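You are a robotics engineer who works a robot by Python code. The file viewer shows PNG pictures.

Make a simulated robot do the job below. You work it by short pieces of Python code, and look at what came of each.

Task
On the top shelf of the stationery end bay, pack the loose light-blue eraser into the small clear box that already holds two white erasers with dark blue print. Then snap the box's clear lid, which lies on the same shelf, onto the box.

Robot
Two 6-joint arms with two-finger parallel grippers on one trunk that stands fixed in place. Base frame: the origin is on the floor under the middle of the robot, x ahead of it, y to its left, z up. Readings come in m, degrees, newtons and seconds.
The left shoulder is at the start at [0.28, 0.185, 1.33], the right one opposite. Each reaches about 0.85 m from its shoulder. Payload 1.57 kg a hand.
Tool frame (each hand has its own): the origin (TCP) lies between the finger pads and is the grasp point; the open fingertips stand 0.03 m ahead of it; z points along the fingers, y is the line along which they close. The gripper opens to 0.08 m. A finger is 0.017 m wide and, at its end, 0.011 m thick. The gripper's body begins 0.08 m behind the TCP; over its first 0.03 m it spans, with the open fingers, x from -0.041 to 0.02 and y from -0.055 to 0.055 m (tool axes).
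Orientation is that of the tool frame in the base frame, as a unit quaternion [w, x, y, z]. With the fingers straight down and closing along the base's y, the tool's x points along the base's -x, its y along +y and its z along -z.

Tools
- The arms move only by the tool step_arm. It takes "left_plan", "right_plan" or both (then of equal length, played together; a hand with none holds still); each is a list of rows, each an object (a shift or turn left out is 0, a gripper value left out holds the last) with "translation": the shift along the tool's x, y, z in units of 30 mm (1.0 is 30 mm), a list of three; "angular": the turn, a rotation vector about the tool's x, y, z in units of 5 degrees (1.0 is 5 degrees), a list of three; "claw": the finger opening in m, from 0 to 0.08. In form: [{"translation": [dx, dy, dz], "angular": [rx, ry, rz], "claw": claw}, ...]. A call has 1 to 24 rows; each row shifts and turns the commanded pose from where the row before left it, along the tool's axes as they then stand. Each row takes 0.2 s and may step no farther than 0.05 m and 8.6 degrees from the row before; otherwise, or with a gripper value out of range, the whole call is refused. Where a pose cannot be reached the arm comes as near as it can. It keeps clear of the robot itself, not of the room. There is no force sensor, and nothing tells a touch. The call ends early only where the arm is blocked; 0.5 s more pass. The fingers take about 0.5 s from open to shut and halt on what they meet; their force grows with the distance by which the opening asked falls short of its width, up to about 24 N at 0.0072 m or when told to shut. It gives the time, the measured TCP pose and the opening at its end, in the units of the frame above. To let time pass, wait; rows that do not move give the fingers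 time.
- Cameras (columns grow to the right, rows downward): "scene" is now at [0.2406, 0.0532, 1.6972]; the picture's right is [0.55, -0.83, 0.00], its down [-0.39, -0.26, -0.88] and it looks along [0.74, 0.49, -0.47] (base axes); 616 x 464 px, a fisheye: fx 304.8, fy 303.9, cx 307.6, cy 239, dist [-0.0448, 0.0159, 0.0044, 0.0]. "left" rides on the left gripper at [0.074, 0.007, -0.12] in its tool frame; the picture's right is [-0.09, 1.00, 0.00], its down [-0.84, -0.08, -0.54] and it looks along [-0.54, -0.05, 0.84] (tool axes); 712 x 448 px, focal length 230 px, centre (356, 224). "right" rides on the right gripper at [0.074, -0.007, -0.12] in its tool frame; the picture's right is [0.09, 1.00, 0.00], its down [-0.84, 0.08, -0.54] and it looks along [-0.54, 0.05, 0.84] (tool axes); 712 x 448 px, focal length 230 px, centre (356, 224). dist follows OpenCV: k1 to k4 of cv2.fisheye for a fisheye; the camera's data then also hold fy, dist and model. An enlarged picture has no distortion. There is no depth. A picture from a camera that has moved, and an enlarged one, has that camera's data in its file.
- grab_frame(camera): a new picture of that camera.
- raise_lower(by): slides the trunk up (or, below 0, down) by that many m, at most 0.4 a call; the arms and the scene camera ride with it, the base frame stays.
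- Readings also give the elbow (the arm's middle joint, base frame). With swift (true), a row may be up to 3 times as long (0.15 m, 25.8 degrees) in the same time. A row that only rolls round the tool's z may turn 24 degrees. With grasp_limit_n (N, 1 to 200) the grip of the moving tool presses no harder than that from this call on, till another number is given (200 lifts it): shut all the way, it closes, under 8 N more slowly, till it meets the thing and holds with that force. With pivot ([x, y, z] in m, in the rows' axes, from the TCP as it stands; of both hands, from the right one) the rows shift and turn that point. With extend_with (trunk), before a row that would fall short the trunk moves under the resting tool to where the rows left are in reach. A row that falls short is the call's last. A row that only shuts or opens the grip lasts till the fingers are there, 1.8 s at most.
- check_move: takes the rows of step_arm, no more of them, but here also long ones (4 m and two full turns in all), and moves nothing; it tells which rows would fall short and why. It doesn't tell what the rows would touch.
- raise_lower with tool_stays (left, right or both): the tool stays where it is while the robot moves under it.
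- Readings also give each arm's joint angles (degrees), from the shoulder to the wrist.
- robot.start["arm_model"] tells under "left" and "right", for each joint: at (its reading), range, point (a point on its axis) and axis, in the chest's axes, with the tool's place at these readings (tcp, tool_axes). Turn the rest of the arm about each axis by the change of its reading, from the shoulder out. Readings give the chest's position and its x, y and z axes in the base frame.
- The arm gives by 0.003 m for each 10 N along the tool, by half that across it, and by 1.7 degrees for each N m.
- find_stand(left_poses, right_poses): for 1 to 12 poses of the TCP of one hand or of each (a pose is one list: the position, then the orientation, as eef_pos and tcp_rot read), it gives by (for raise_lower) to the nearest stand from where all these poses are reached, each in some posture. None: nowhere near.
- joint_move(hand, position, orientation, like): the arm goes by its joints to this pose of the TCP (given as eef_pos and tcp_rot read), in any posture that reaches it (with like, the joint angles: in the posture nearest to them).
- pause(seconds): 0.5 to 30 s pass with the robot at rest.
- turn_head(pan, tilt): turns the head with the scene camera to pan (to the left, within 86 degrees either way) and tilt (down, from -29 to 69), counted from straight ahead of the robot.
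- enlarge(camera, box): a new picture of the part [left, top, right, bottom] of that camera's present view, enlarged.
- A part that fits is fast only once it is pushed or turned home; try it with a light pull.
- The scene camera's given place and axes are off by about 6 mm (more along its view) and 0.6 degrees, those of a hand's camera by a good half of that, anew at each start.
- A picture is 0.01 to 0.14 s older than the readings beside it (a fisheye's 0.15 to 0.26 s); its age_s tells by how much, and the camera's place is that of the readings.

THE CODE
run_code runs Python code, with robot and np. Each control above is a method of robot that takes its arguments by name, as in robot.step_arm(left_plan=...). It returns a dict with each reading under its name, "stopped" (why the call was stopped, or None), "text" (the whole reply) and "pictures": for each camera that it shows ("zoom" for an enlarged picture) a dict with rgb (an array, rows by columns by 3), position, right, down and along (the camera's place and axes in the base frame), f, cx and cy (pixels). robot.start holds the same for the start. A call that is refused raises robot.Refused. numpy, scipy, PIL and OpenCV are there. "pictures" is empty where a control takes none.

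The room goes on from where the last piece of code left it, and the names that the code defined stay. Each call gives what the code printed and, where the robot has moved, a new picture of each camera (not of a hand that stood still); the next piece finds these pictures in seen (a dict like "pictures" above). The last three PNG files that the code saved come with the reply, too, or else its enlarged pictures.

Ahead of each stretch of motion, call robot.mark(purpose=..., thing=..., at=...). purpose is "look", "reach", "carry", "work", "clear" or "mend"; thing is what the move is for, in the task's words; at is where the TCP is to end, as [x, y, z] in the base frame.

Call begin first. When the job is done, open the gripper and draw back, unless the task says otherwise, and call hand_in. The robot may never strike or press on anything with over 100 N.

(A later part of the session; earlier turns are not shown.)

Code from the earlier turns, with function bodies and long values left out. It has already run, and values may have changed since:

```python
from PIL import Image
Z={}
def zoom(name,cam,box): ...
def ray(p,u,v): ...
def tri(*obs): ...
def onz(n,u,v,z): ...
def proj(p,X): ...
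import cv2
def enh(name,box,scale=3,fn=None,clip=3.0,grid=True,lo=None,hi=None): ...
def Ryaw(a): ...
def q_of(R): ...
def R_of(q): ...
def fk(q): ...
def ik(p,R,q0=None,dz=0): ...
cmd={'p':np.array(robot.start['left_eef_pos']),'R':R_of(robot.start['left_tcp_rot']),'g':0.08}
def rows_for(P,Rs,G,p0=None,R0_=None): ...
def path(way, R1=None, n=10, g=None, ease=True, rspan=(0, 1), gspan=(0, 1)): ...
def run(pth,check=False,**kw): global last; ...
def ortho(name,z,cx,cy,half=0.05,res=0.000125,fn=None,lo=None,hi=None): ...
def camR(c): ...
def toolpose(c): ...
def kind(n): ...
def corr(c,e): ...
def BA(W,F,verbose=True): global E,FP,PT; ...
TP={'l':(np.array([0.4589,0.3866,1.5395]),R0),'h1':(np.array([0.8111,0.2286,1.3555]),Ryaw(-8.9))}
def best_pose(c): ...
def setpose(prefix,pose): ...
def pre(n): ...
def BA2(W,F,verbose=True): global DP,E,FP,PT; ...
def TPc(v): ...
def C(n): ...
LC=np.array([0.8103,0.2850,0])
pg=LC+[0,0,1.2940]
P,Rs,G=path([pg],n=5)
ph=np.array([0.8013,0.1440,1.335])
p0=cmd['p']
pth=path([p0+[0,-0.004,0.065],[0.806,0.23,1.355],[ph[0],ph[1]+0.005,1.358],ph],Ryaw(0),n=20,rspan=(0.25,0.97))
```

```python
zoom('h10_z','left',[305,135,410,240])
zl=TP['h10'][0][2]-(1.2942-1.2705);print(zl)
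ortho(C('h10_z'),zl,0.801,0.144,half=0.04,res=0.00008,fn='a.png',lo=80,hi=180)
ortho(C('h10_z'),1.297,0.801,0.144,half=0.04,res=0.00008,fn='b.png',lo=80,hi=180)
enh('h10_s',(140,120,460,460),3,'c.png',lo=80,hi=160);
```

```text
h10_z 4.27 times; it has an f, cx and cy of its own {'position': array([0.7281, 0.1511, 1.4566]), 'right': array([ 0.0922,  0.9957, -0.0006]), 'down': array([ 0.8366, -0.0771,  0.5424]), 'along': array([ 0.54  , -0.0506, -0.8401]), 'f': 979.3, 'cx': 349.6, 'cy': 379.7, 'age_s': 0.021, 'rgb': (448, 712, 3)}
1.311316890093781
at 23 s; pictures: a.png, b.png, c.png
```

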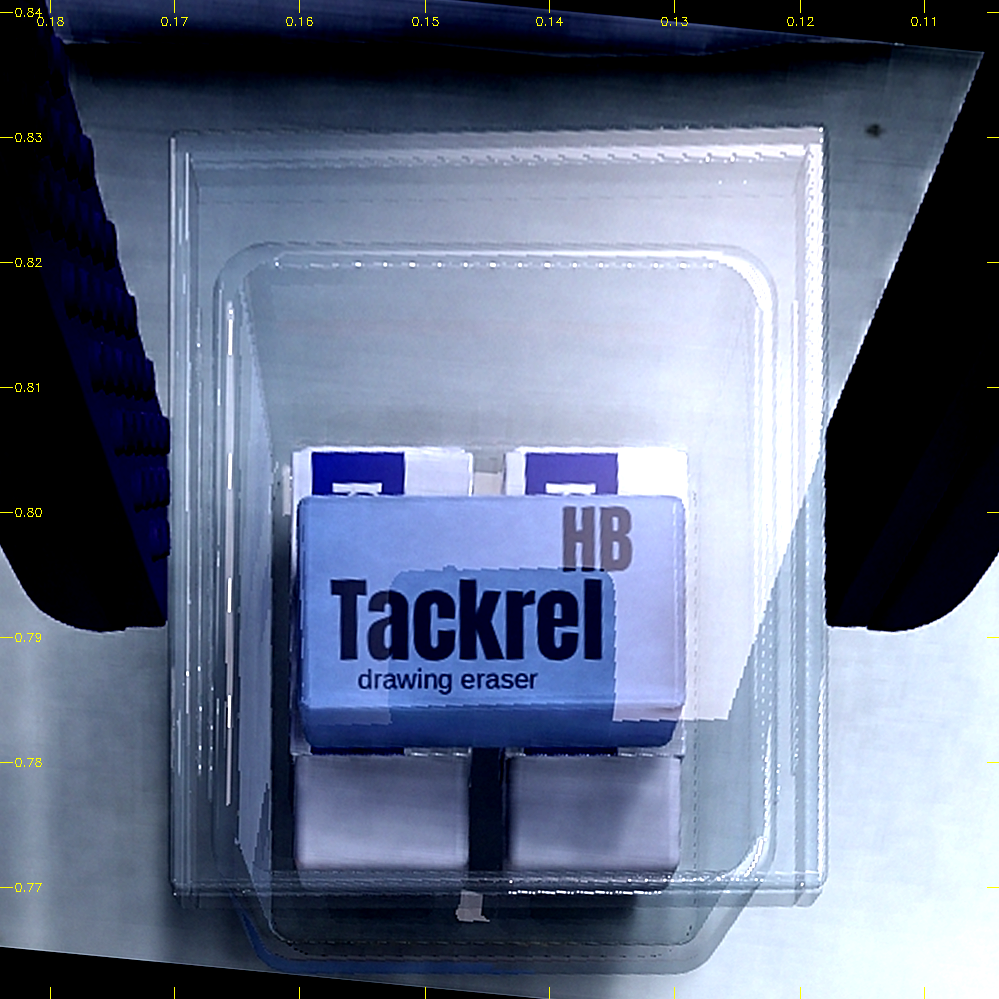

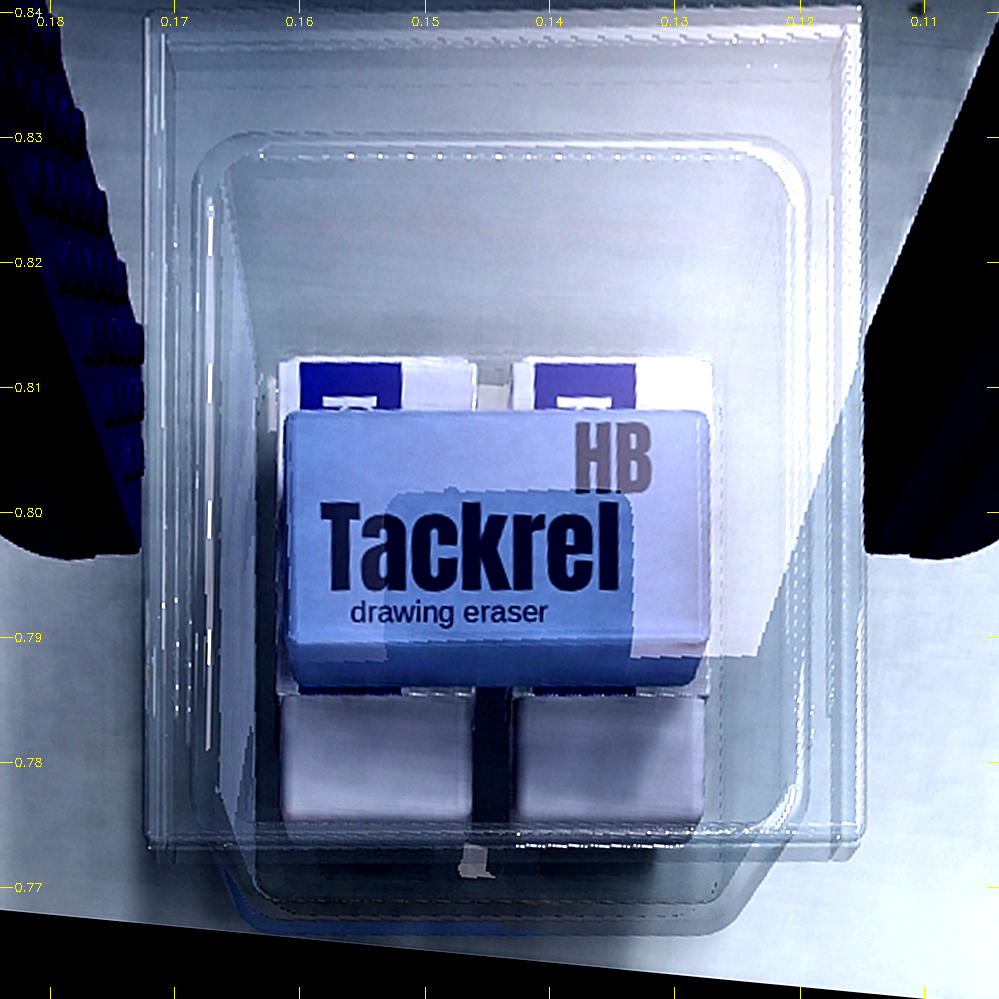

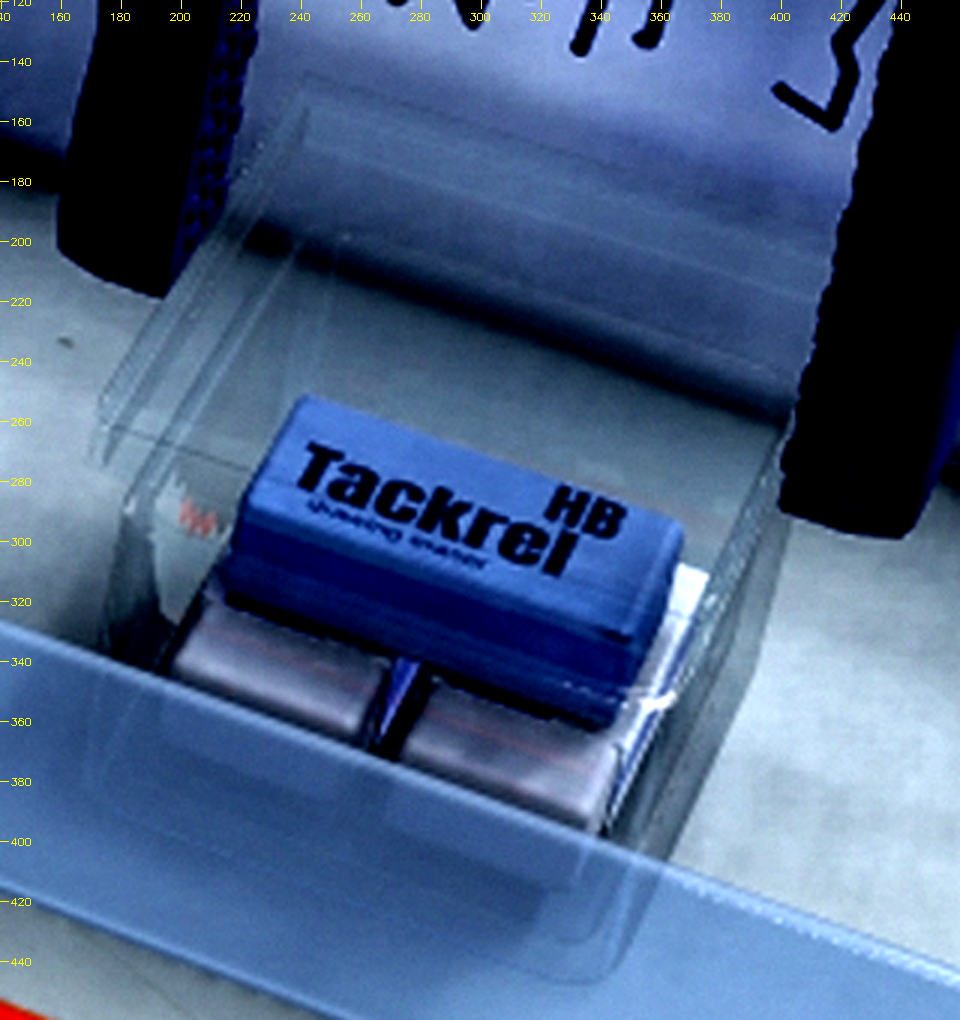

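```python
a=ortho(C('h9_lid'),1.2705,0.81,0.285,half=0.04,res=0.00008,fn='a.png',lo=80,hi=200)
print('FL',tri((C('h10_s'),241,145),(C('h10_lid'),493,373)))
print('NL',tri((C('h10_s'),174,254),(C('h10_lid'),492,60)))
p,R=TPc('h10')
for s in(-1,1):
    X=p+R.apply([FP[1],s*(0.0535/2+FP[0]),FP[2]]);print(X,proj(C('h10_s'),X),proj(C('h10_lid'),X))
def toraw(n,box,sc):
    c=Z[n];l,t,r_,b=box
    u,v=np.meshgrid(l+(np.arange((r_-l)*sc)+.5)/sc,t+(np.arange((b-t)*sc)+.5)/sc)
    return cv2.remap(c['rgb'],((u-356)*c['f']/229.5+c['cx']).astype(np.float32),((v-224)*c['f']/229.5+c['cy']).astype(np.float32),cv2.INTER_CUBIC)
A=toraw('h9_lid',(300,140,420,243),5);B=toraw('h10_lid',(300,140,420,243),5)
Image.fromarray(np.hstack([A,B])).save('b.png')
Image.fromarray(np.stack([A.mean(2),B.mean(2),B.mean(2)],-1).astype(np.uint8)).resize((1080,927)).save('c.png')
```

```text
FL (array([0.8289, 0.1703, 1.3127]), [0.1, 0.1])
NL (array([0.7702, 0.1707, 1.3107]), [0.3, 0.3])
[0.7935 0.1164 1.3049] [399.9611 295.9307] [189.3717 211.6828]
[0.7936 0.1716 1.3049] [195.2195 227.1935] [494.0352 184.0101]
at 23 s; pictures: a.png, b.png, c.png
```

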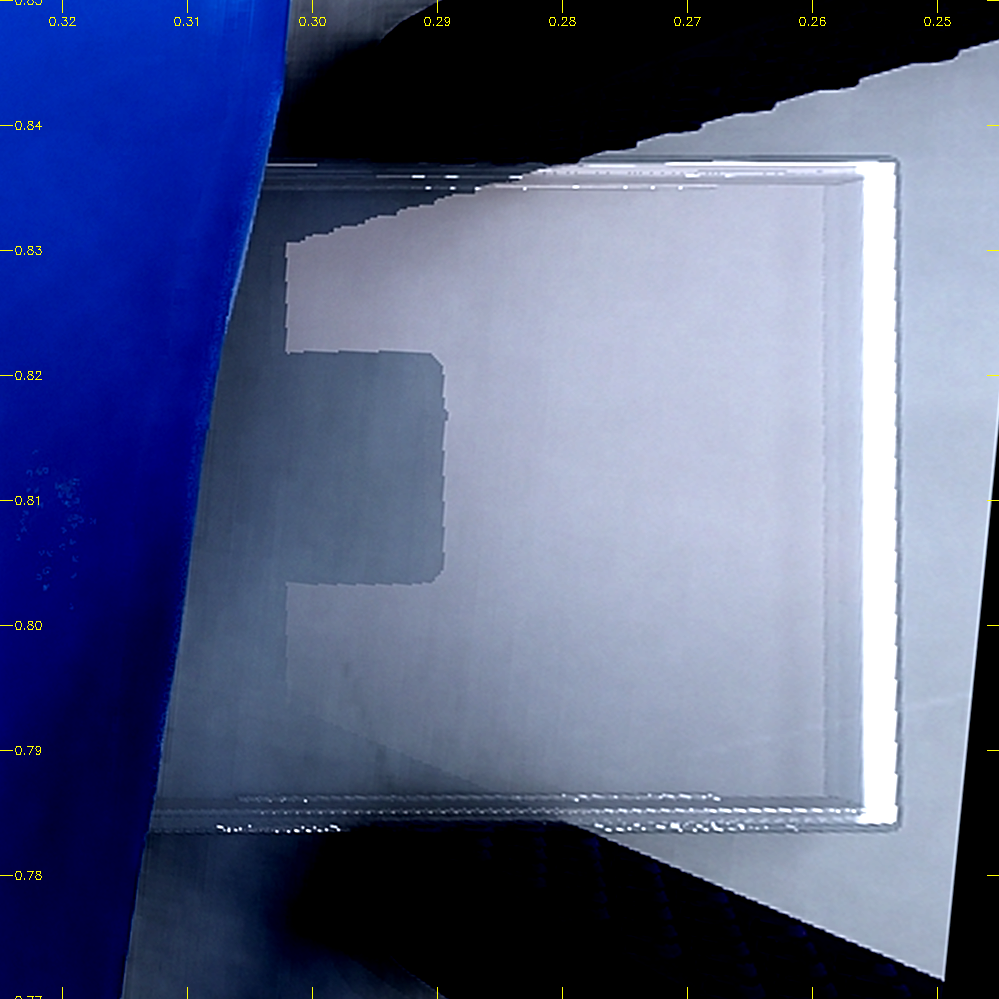

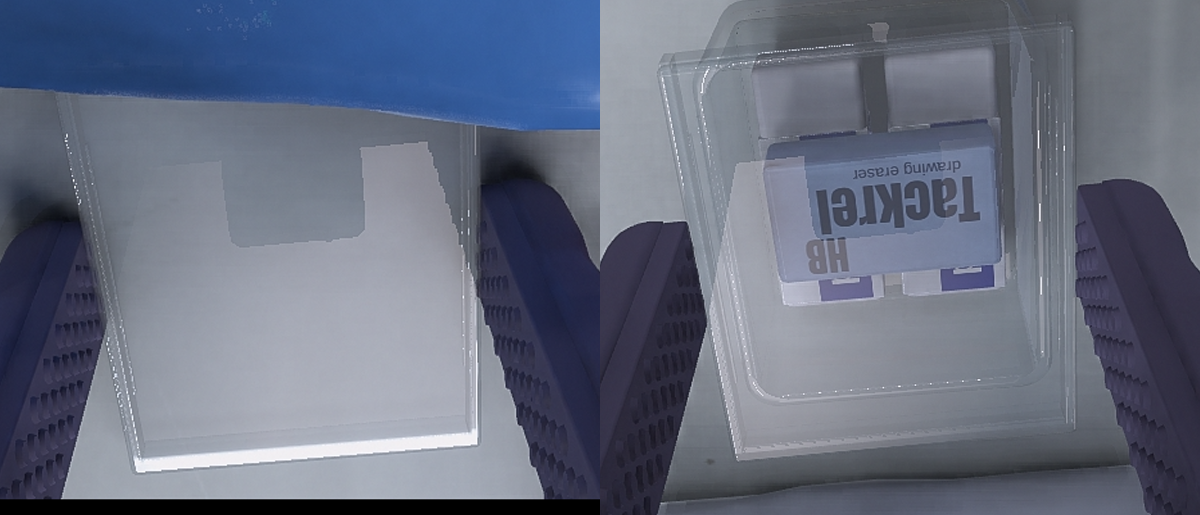

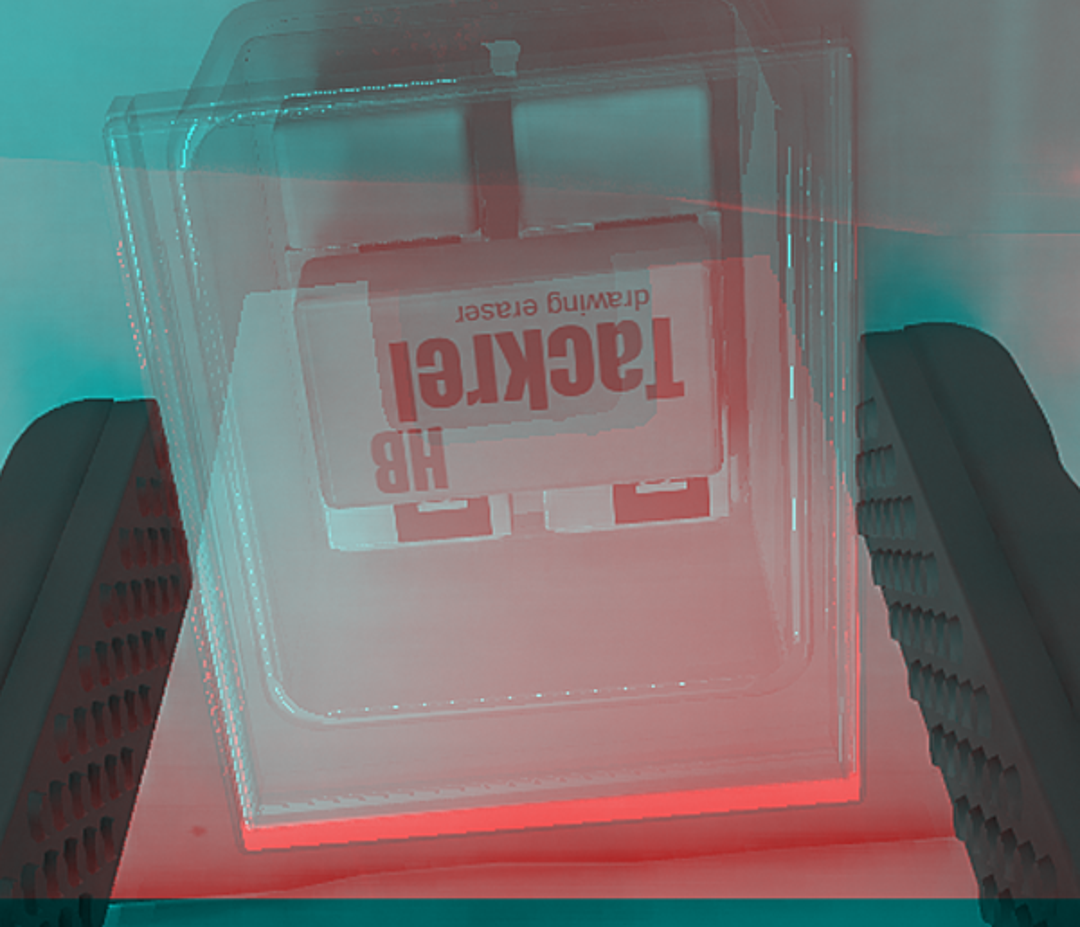

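```python
for k in ('speck2','speck3'): print(k,proj(C('h10_s'),PT[k]),proj(C('h10_lid'),PT[k]))
zoom('h10_s2','scene',[390,268,436,314]);zoom('h10_z2','left',[305,135,410,240])
print(np.abs(Z['h10_z2']['rgb'].astype(float)-Z['h10_z']['rgb']).mean())
im=enh('h10_s2',(100,80,500,480),2.4,lo=40,hi=160)
for s in(-1,1):
  for xs in (1,-1):
    X=p+R.apply([xs*FP[1],s*(0.0535/2+FP[0]),FP[2]]);u,v=proj(C('h10_s2'),X);cv2.circle(im,(int((u-100+.5)*2.4),int((v-80+.5)*2.4)),3,(255,0,0),1)
u,v=proj(C('h10_s2'),PT['speck2']);cv2.circle(im,(int((u-100+.5)*2.4),int((v-80+.5)*2.4)),6,(255,0,0),1)
Image.fromarray(im).save('a.png')
enh('h10_z2',(150,30,560,448),2.4,'b.png',lo=80,hi=180);
```

```text
speck2 [160.972  233.2907] [550.7703 305.7511]
speck3 [479.6748 303.2214] [208.3459 397.9736]
h10_s2 7.54 times; it has an f, cx and cy of its own {'position': array([0.2407, 0.0532, 1.6972]), 'right': array([ 0.551 , -0.8345, -0.0001]), 'down': array([-0.3895, -0.2571, -0.8844]), 'along': array([ 0.738 ,  0.4874, -0.4667]), 'f': 2297.9, 'cx': -545.9, 'cy': -117.2, 'age_s': 0.195, 'rgb': (616, 616, 3)}
h10_z2 4.27 times; it has an f, cx and cy of its own {'position': array([0.7281, 0.1511, 1.4566]), 'right': array([ 0.0922,  0.9957, -0.0006]), 'down': array([ 0.8366, -0.0771,  0.5424]), 'along': array([ 0.54  , -0.0506, -0.8401]), 'f': 979.3, 'cx': 349.6, 'cy': 379.7, 'age_s': 0.021, 'rgb': (448, 712, 3)}
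3.560708851658641
at 23 s; pictures: a.png, b.png
```

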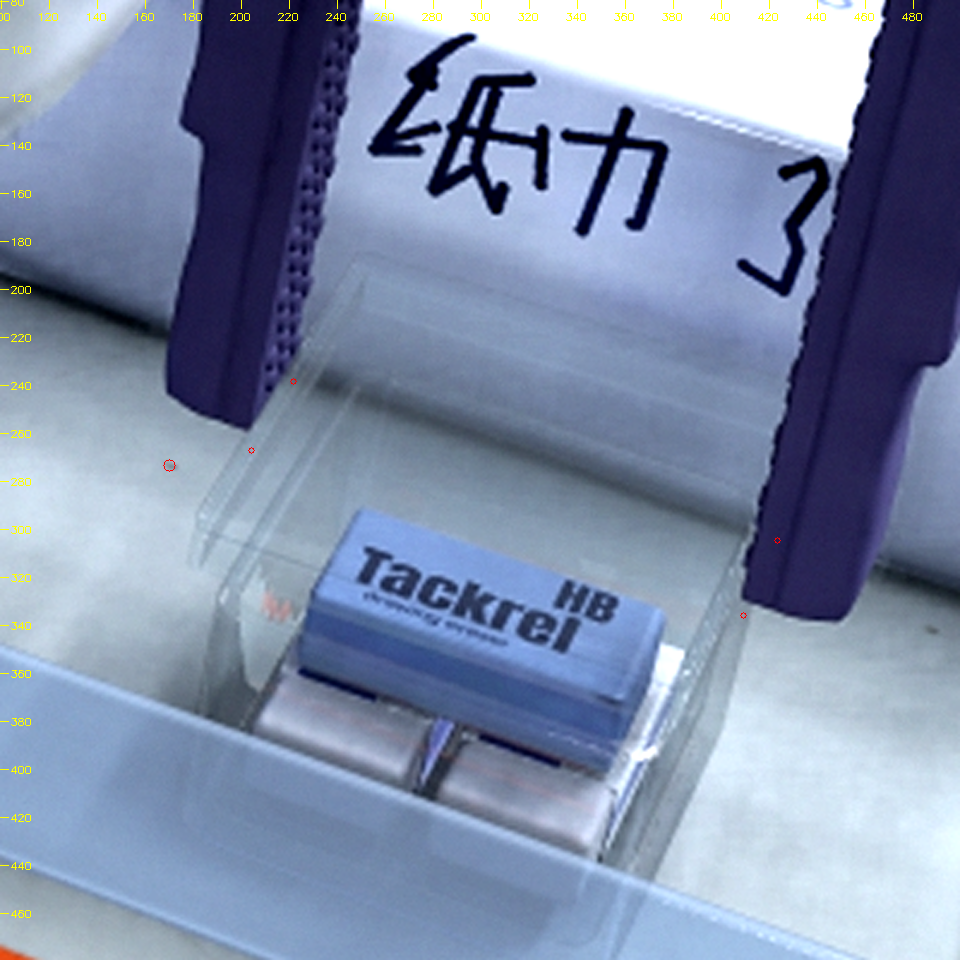

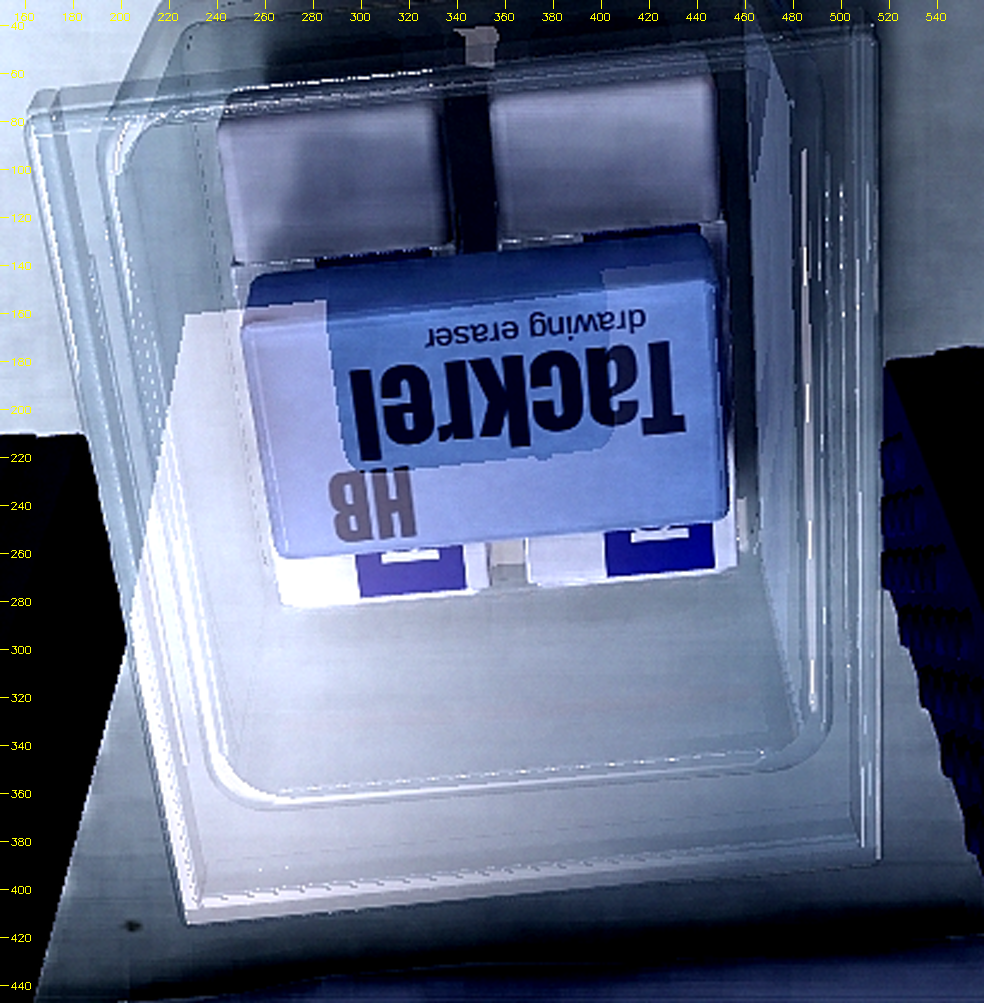

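```python
pl=np.array([0.8013,0.1440,1.3268])
robot.mark(purpose='carry',thing="box's clear lid onto the box",at=pl.tolist())
P=[cmd['p']+(pl-cmd['p'])*s for s in (0.25,0.55,0.8,0.95,1.0)]
r=run((P,[cmd['R']]*5,[None]*5))
zoom('h11_z','left',[305,135,410,240]);zoom('h11_s','scene',[390,268,436,314])
TP['h11']=best_pose(Z['h11_z']);setpose('h11',TP['h11']);print(TP['h11'][0])
ortho(C('h11_z'),1.298,0.801,0.144,half=0.04,res=0.00008,fn='a.png',lo=80,hi=180)
enh('h11_s',(130,130,500,500),2.6,'b.png',lo=70,hi=160);
```

```text
t 24.3 stopped None pos [0.8005, 0.1436, 1.3292] err mm [-0.8 -0.4  2.4] rot err [ 0.11 -0.23 -0.11] grip 0.0535 chest z 1.33
h11_z 4.27 times; it has an f, cx and cy of its own {'position': array([0.7273, 0.1509, 1.4488]), 'right': array([0.0958, 0.9954, 0.002 ]), 'down': array([ 0.8348, -0.0814,  0.5444]), 'along': array([ 0.5421, -0.0505, -0.8388]), 'f': 979.3, 'cx': 349.6, 'cy': 379.7, 'age_s': 0.021, 'rgb': (448, 712, 3)}
h11_s 7.54 times; it has an f, cx and cy of its own {'position': array([0.2405, 0.0532, 1.6973]), 'right': array([ 0.551 , -0.8345,  0.    ]), 'down': array([-0.3894, -0.2571, -0.8845]), 'along': array([ 0.7381,  0.4874, -0.4666]), 'f': 2297.9, 'cx': -545.9, 'cy': -117.2, 'age_s': 0.195, 'rgb': (616, 616, 3)}
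[0.8012 0.1439 1.3277]
at 24 s; pictures: scene, left, a.png, b.png
```

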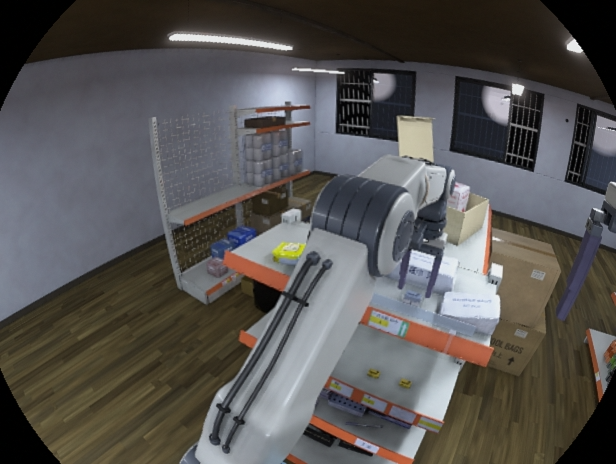

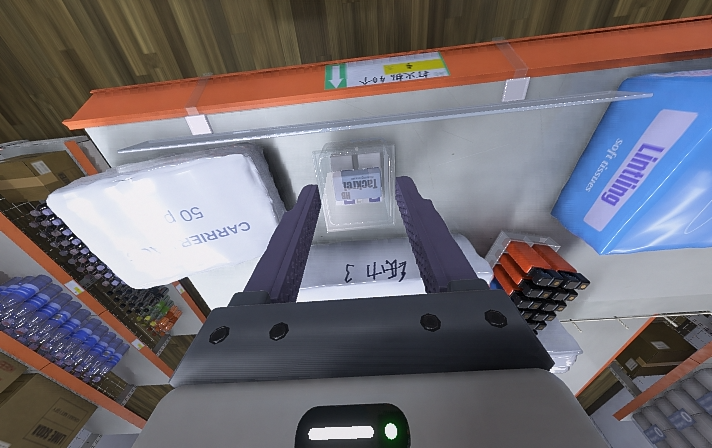

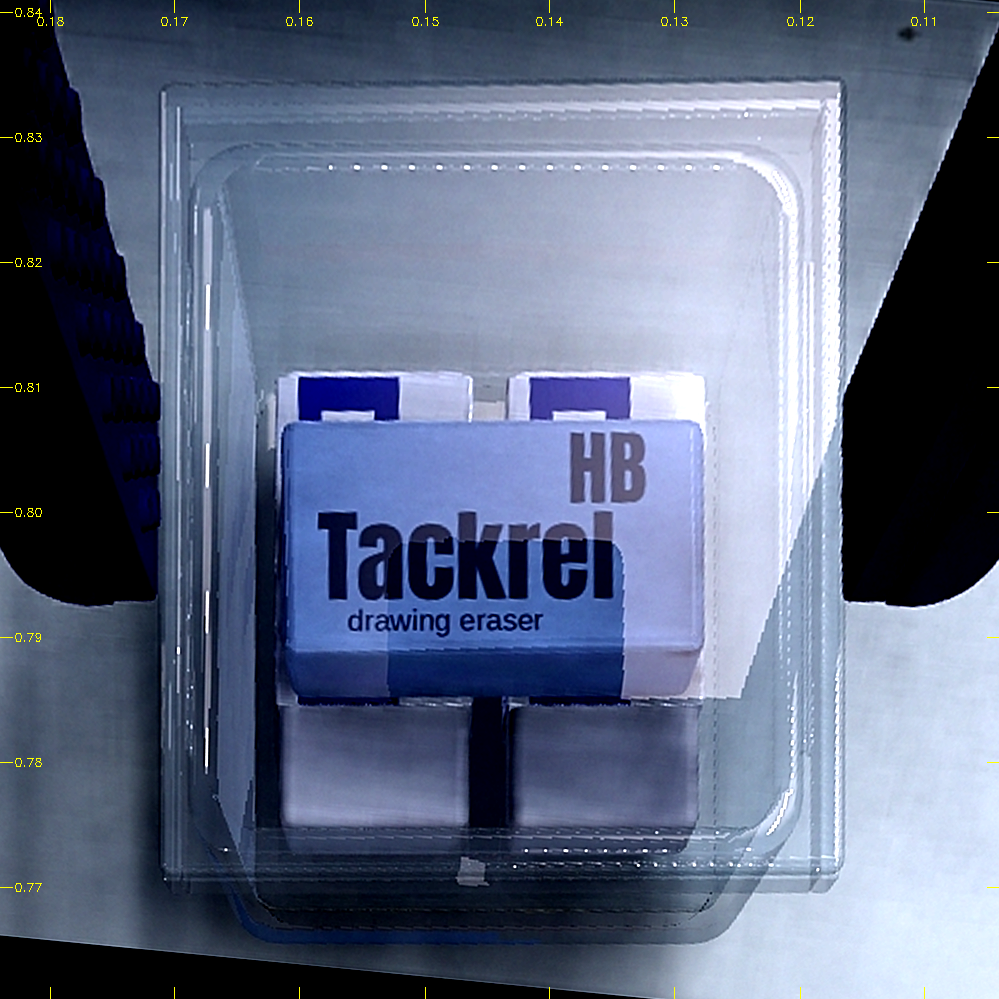

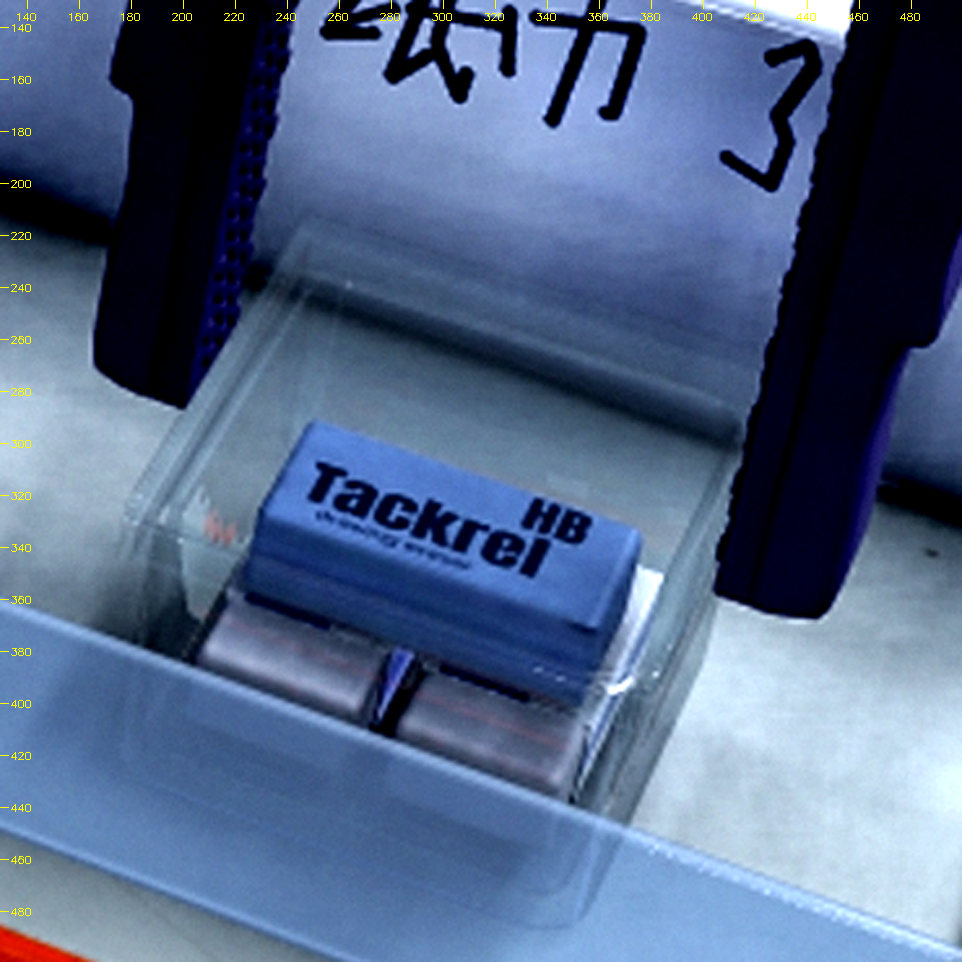

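```python
pp=np.array([0.8013,0.1440,1.3180])
robot.mark(purpose='work',thing="snap the box's clear lid onto the box",at=pp.tolist())
P=[cmd['p']+(pp-cmd['p'])*s for s in (0.2,0.45,0.7,0.9,1.0)]
r=run((P,[cmd['R']]*5,[None]*5),grasp_limit_n=24)
zoom('h12_z','left',[305,135,410,240]);zoom('h12_s','scene',[390,268,436,314])
pc,Rc=toolpose(Z['h12_z']);print(pc);TP['h12']=((pc+np.array(r['left_eef_pos']))/2,Rc);setpose('h12',TP['h12']);print(TP['h12'][0])
ortho(C('h12_z'),1.298,0.801,0.144,half=0.04,res=0.00008,fn='a.png',lo=80,hi=180)
enh('h12_s',(130,130,500,500),2.6,'b.png',lo=70,hi=160);
```

```text
t 25.4 stopped None pos [0.8011, 0.1439, 1.3269] err mm [-0.2 -0.1  8.9] rot err [ 0.11 -0.   -0.11] grip 0.0536 chest z 1.3308
h12_z 4.27 times; it has an f, cx and cy of its own {'position': array([0.728 , 0.1497, 1.448 ]), 'right': array([0.0968, 0.9953, 0.0034]), 'down': array([ 0.8365, -0.0831,  0.5416]), 'along': array([ 0.5394, -0.0497, -0.8406]), 'f': 979.3, 'cx': 349.6, 'cy': 379.7, 'age_s': 0.038, 'rgb': (448, 712, 3)}
h12_s 7.54 times; it has an f, cx and cy of its own {'position': array([0.2398, 0.0531, 1.6975]), 'right': array([ 0.551 , -0.8345,  0.0002]), 'down': array([-0.389 , -0.2571, -0.8847]), 'along': array([ 0.7383,  0.4874, -0.4662]), 'f': 2297.9, 'cx': -545.9, 'cy': -117.2, 'age_s': 0.179, 'rgb': (616, 616, 3)}
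[0.802  0.1428 1.3268]
[0.8016 0.1433 1.3269]
at 25 s; pictures: scene, a.png, b.png
```

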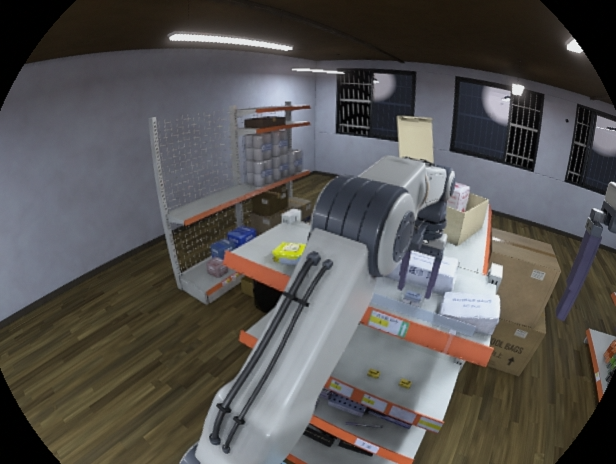

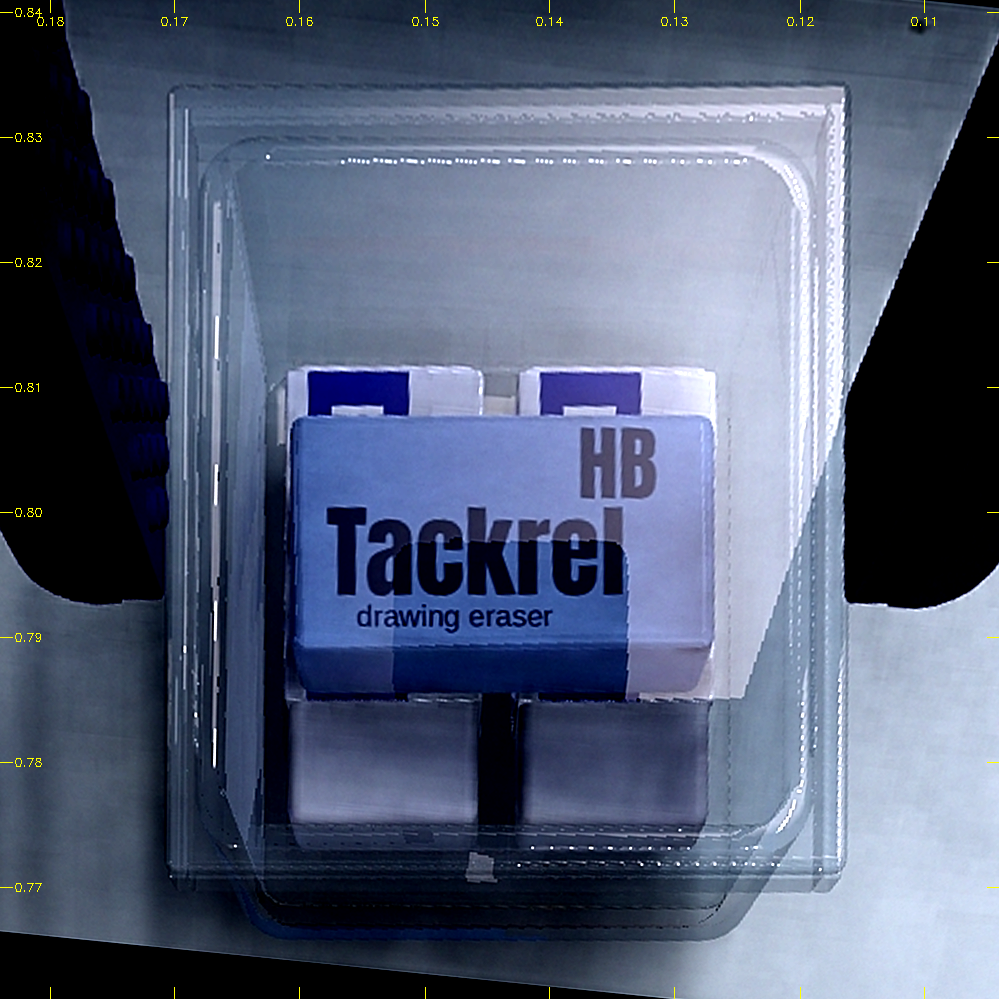

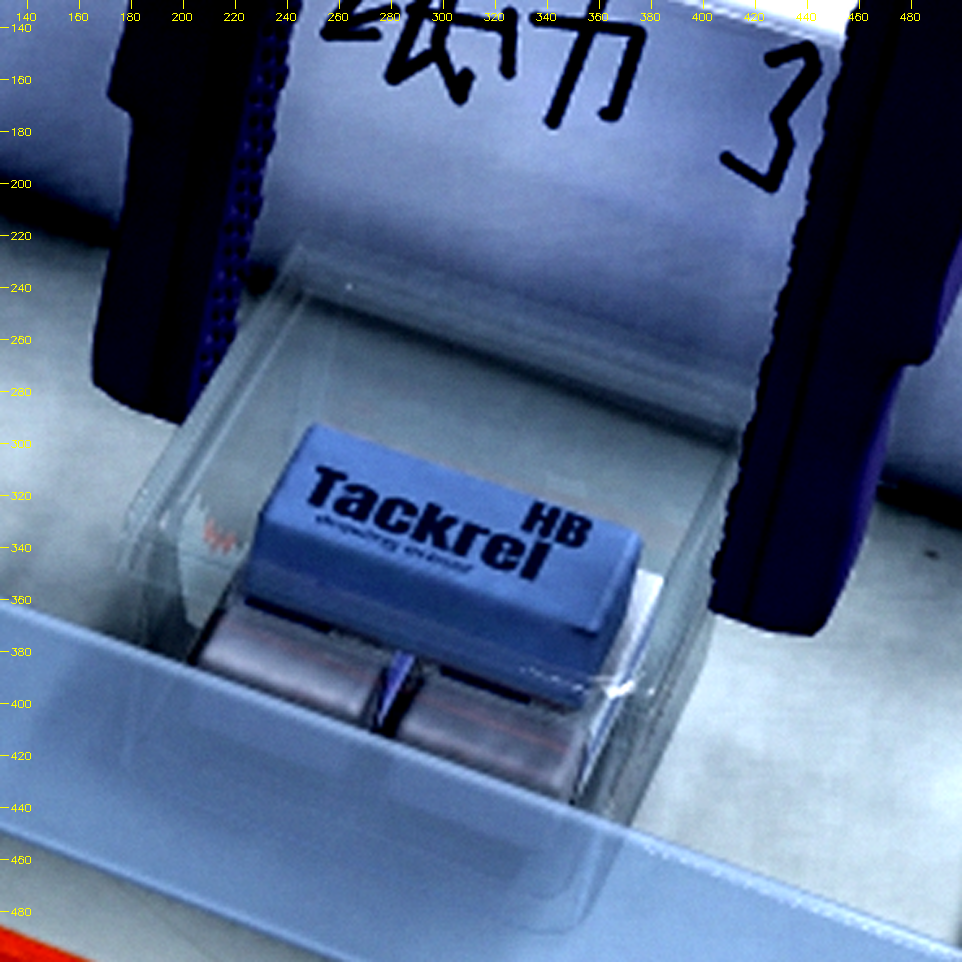

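```python
pu=np.array([0.8013,0.1440,1.3315])
robot.mark(purpose='work',thing="check the box's lid with a light pull",at=pu.tolist())
P=[cmd['p']+(pu-cmd['p'])*s for s in (0.35,0.7,0.9,0.98,1.0)]
r=run((P,[cmd['R']]*5,[None]*5))
zoom('h13_z','left',[305,135,410,240]);zoom('h13_s','scene',[390,268,436,314])
TP['h13']=best_pose(Z['h13_z']);setpose('h13',TP['h13']);print(TP['h13'][0])
Image.fromarray(np.hstack([enh(n,(150,20,560,448),1.4,lo=70,hi=190) for n in ('h12_z','h13_z')])).save('a.png')
Image.fromarray(np.hstack([enh(n,(130,150,480,520),1.7,lo=70,hi=160) for n in ('h12_s','h13_s')])).save('b.png')
```

```text
t 26.7 stopped None pos [0.8011, 0.144, 1.3314] err mm [-0.2  0.  -0.1] rot err [-0.11  0.34 -0.23] grip 0.0536 chest z 1.33
h13_z 4.27 times; it has an f, cx and cy of its own {'position': array([0.7292, 0.1523, 1.4525]), 'right': array([ 0.0956,  0.9954, -0.004 ]), 'down': array([ 0.8398, -0.0786,  0.5372]), 'along': array([ 0.5345, -0.0548, -0.8434]), 'f': 979.3, 'cx': 349.6, 'cy': 379.7, 'age_s': 0.039, 'rgb': (448, 712, 3)}
h13_s 7.54 times; it has an f, cx and cy of its own {'position': array([0.2407, 0.0532, 1.6972]), 'right': array([ 0.551 , -0.8345,  0.    ]), 'down': array([-0.3895, -0.2571, -0.8844]), 'along': array([ 0.738 ,  0.4874, -0.4667]), 'f': 2297.9, 'cx': -545.9, 'cy': -117.2, 'age_s': 0.179, 'rgb': (616, 616, 3)}
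[0.8016 0.1442 1.3313]
at 27 s; pictures: scene, left, a.png, b.png
```

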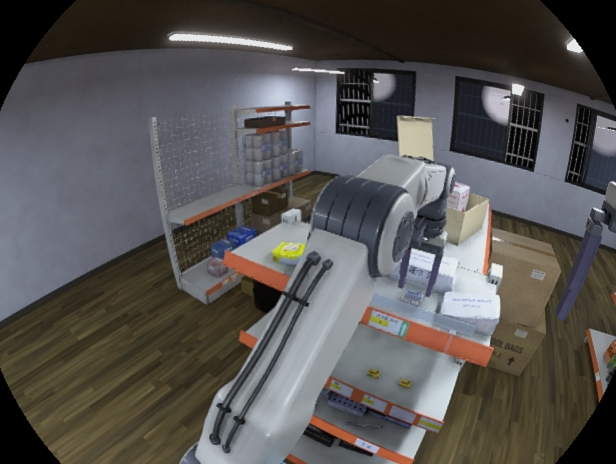

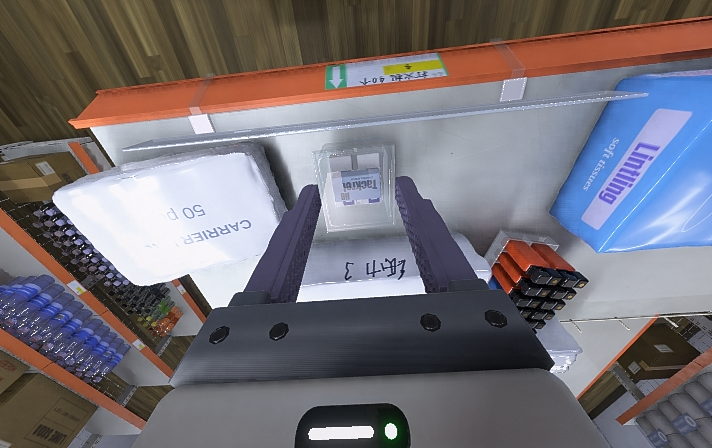

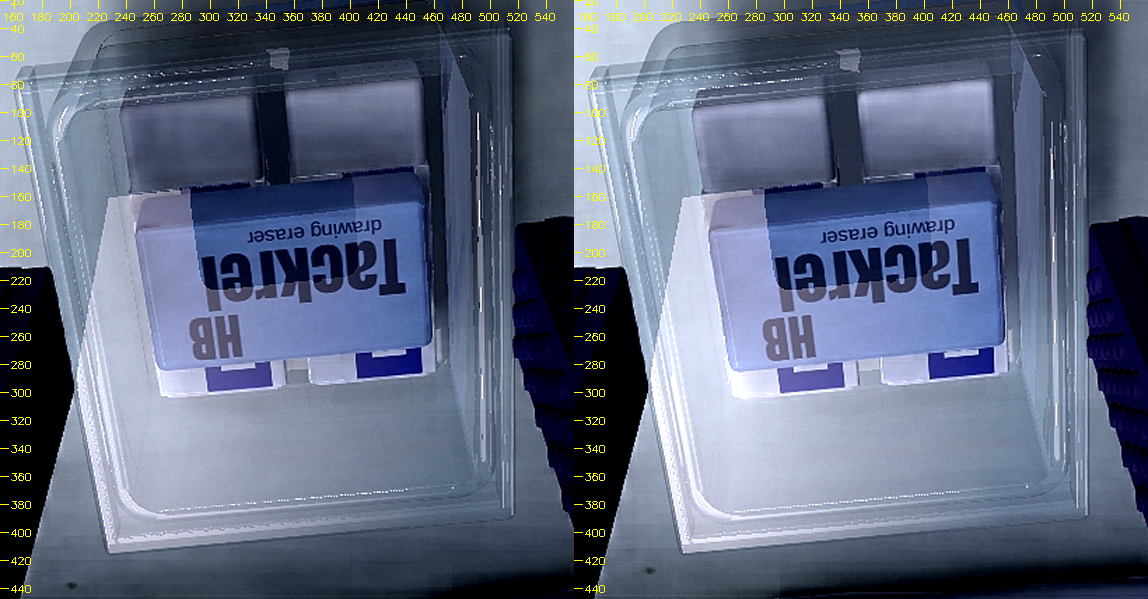

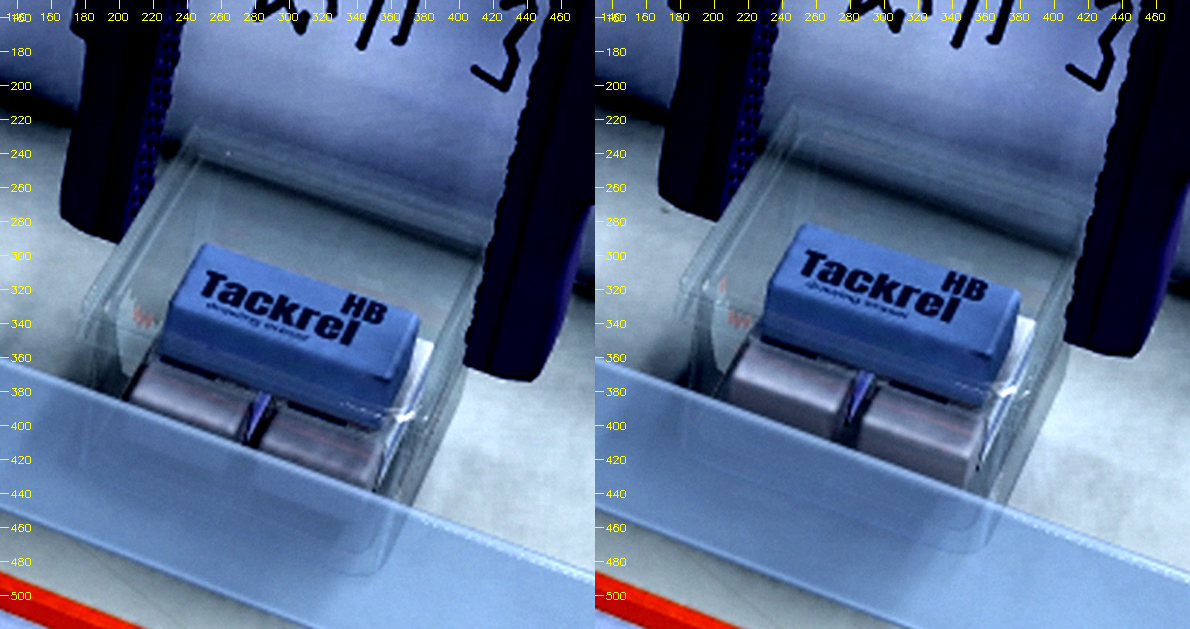

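```python
pd=np.array([0.8013,0.1440,1.3262])
robot.mark(purpose='carry',thing='closed clear box back onto the shelf',at=pd.tolist())
P=[cmd['p']+(pd-cmd['p'])*s for s in (0.45,0.85,1.0)]
r=run((P,[cmd['R']]*3,[None]*3))
pe=np.array([0.60,0.30,1.48])
robot.mark(purpose='clear',thing='closed clear box',at=pe.tolist())
P2,R2,G2=path([pd+[0,0,0.07],[0.75,0.17,1.41],pe],n=12,g=0.08,gspan=(0.3,1))
pth=([pd]+P2,[cmd['R']]+R2,[0.068]+G2)
print(np.array(pth[0]));run(pth,check=True)
r=run(pth)
zoom('e_s','scene',[390,272,436,318]);zoom('e_w','scene',[210,180,520,400])
```

```text
t 27.5 stopped None pos [0.802, 0.1439, 1.3278] err mm [ 0.7 -0.1  1.6] rot err [-0.11  0.23 -0.23] grip 0.0536 chest z 1.33
[[0.8013 0.144  1.3262]
 [0.8006 0.1444 1.3394]
 [0.7961 0.1469 1.359 ]
 [0.7836 0.1548 1.3803]
 [0.7636 0.1685 1.3984]
 [0.7397 0.1859 1.4135]
 [0.7144 0.2053 1.4268]
 [0.689  0.2254 1.439 ]
 [0.6648 0.2451 1.4502]
 [0.6428 0.2634 1.4602]
 [0.624  0.2793 1.4689]
 [0.6094 0.2918 1.4756]
 [0.6    0.3    1.48  ]]
every row is in reach
t 30.8 stopped None pos [0.5997, 0.2999, 1.4795] err mm [-0.3 -0.1 -0.5] rot err [-0.23  0.11 -0.23] grip 0.0798 chest z 1.33
e_s 7.54 times; it has an f, cx and cy of its own {'position': array([0.2407, 0.0532, 1.6972]), 'right': array([ 0.551 , -0.8345,  0.    ]), 'down': array([-0.3895, -0.2571, -0.8844]), 'along': array([ 0.738 ,  0.4873, -0.4667]), 'f': 2297.9, 'cx': -547.4, 'cy': -150.6, 'age_s': 0.181, 'rgb': (616, 616, 3)}
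e_w 1.47 times; it has an f, cx and cy of its own {'position': array([0.2407, 0.0532, 1.6972]), 'right': array([ 0.551 , -0.8345,  0.    ]), 'down': array([-0.3895, -0.2571, -0.8844]), 'along': array([ 0.738 ,  0.4873, -0.4667]), 'f': 449.1, 'cx': 168.6, 'cy': 192.6, 'age_s': 0.181, 'rgb': (616, 616, 3)}
at 31 s; pictures: scene, left, 108_zoom.png, 109_zoom.png
```

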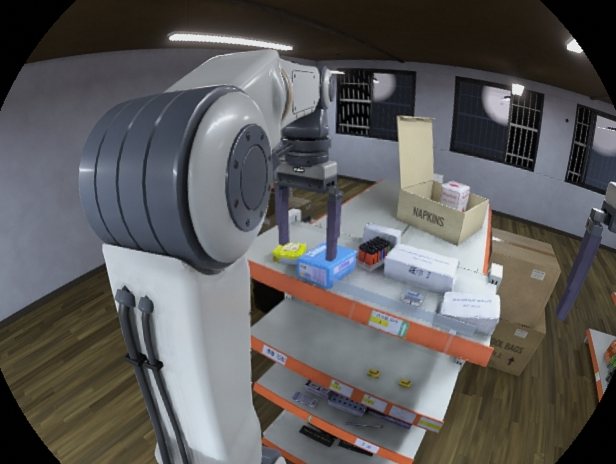

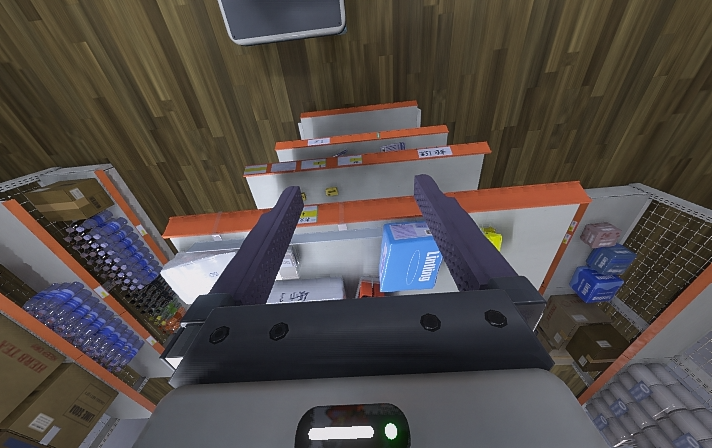

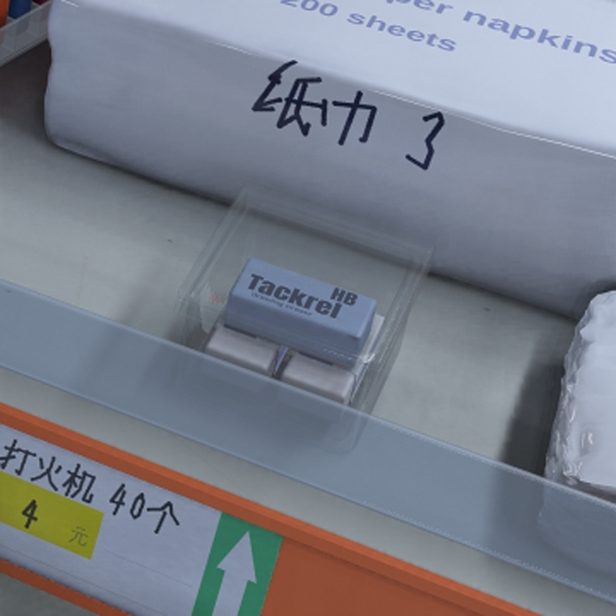

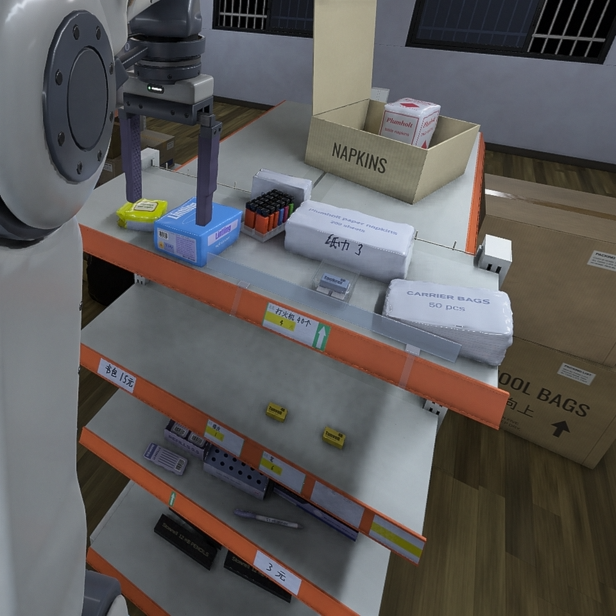

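Request:
hand_in()

```text
Handed in.
```

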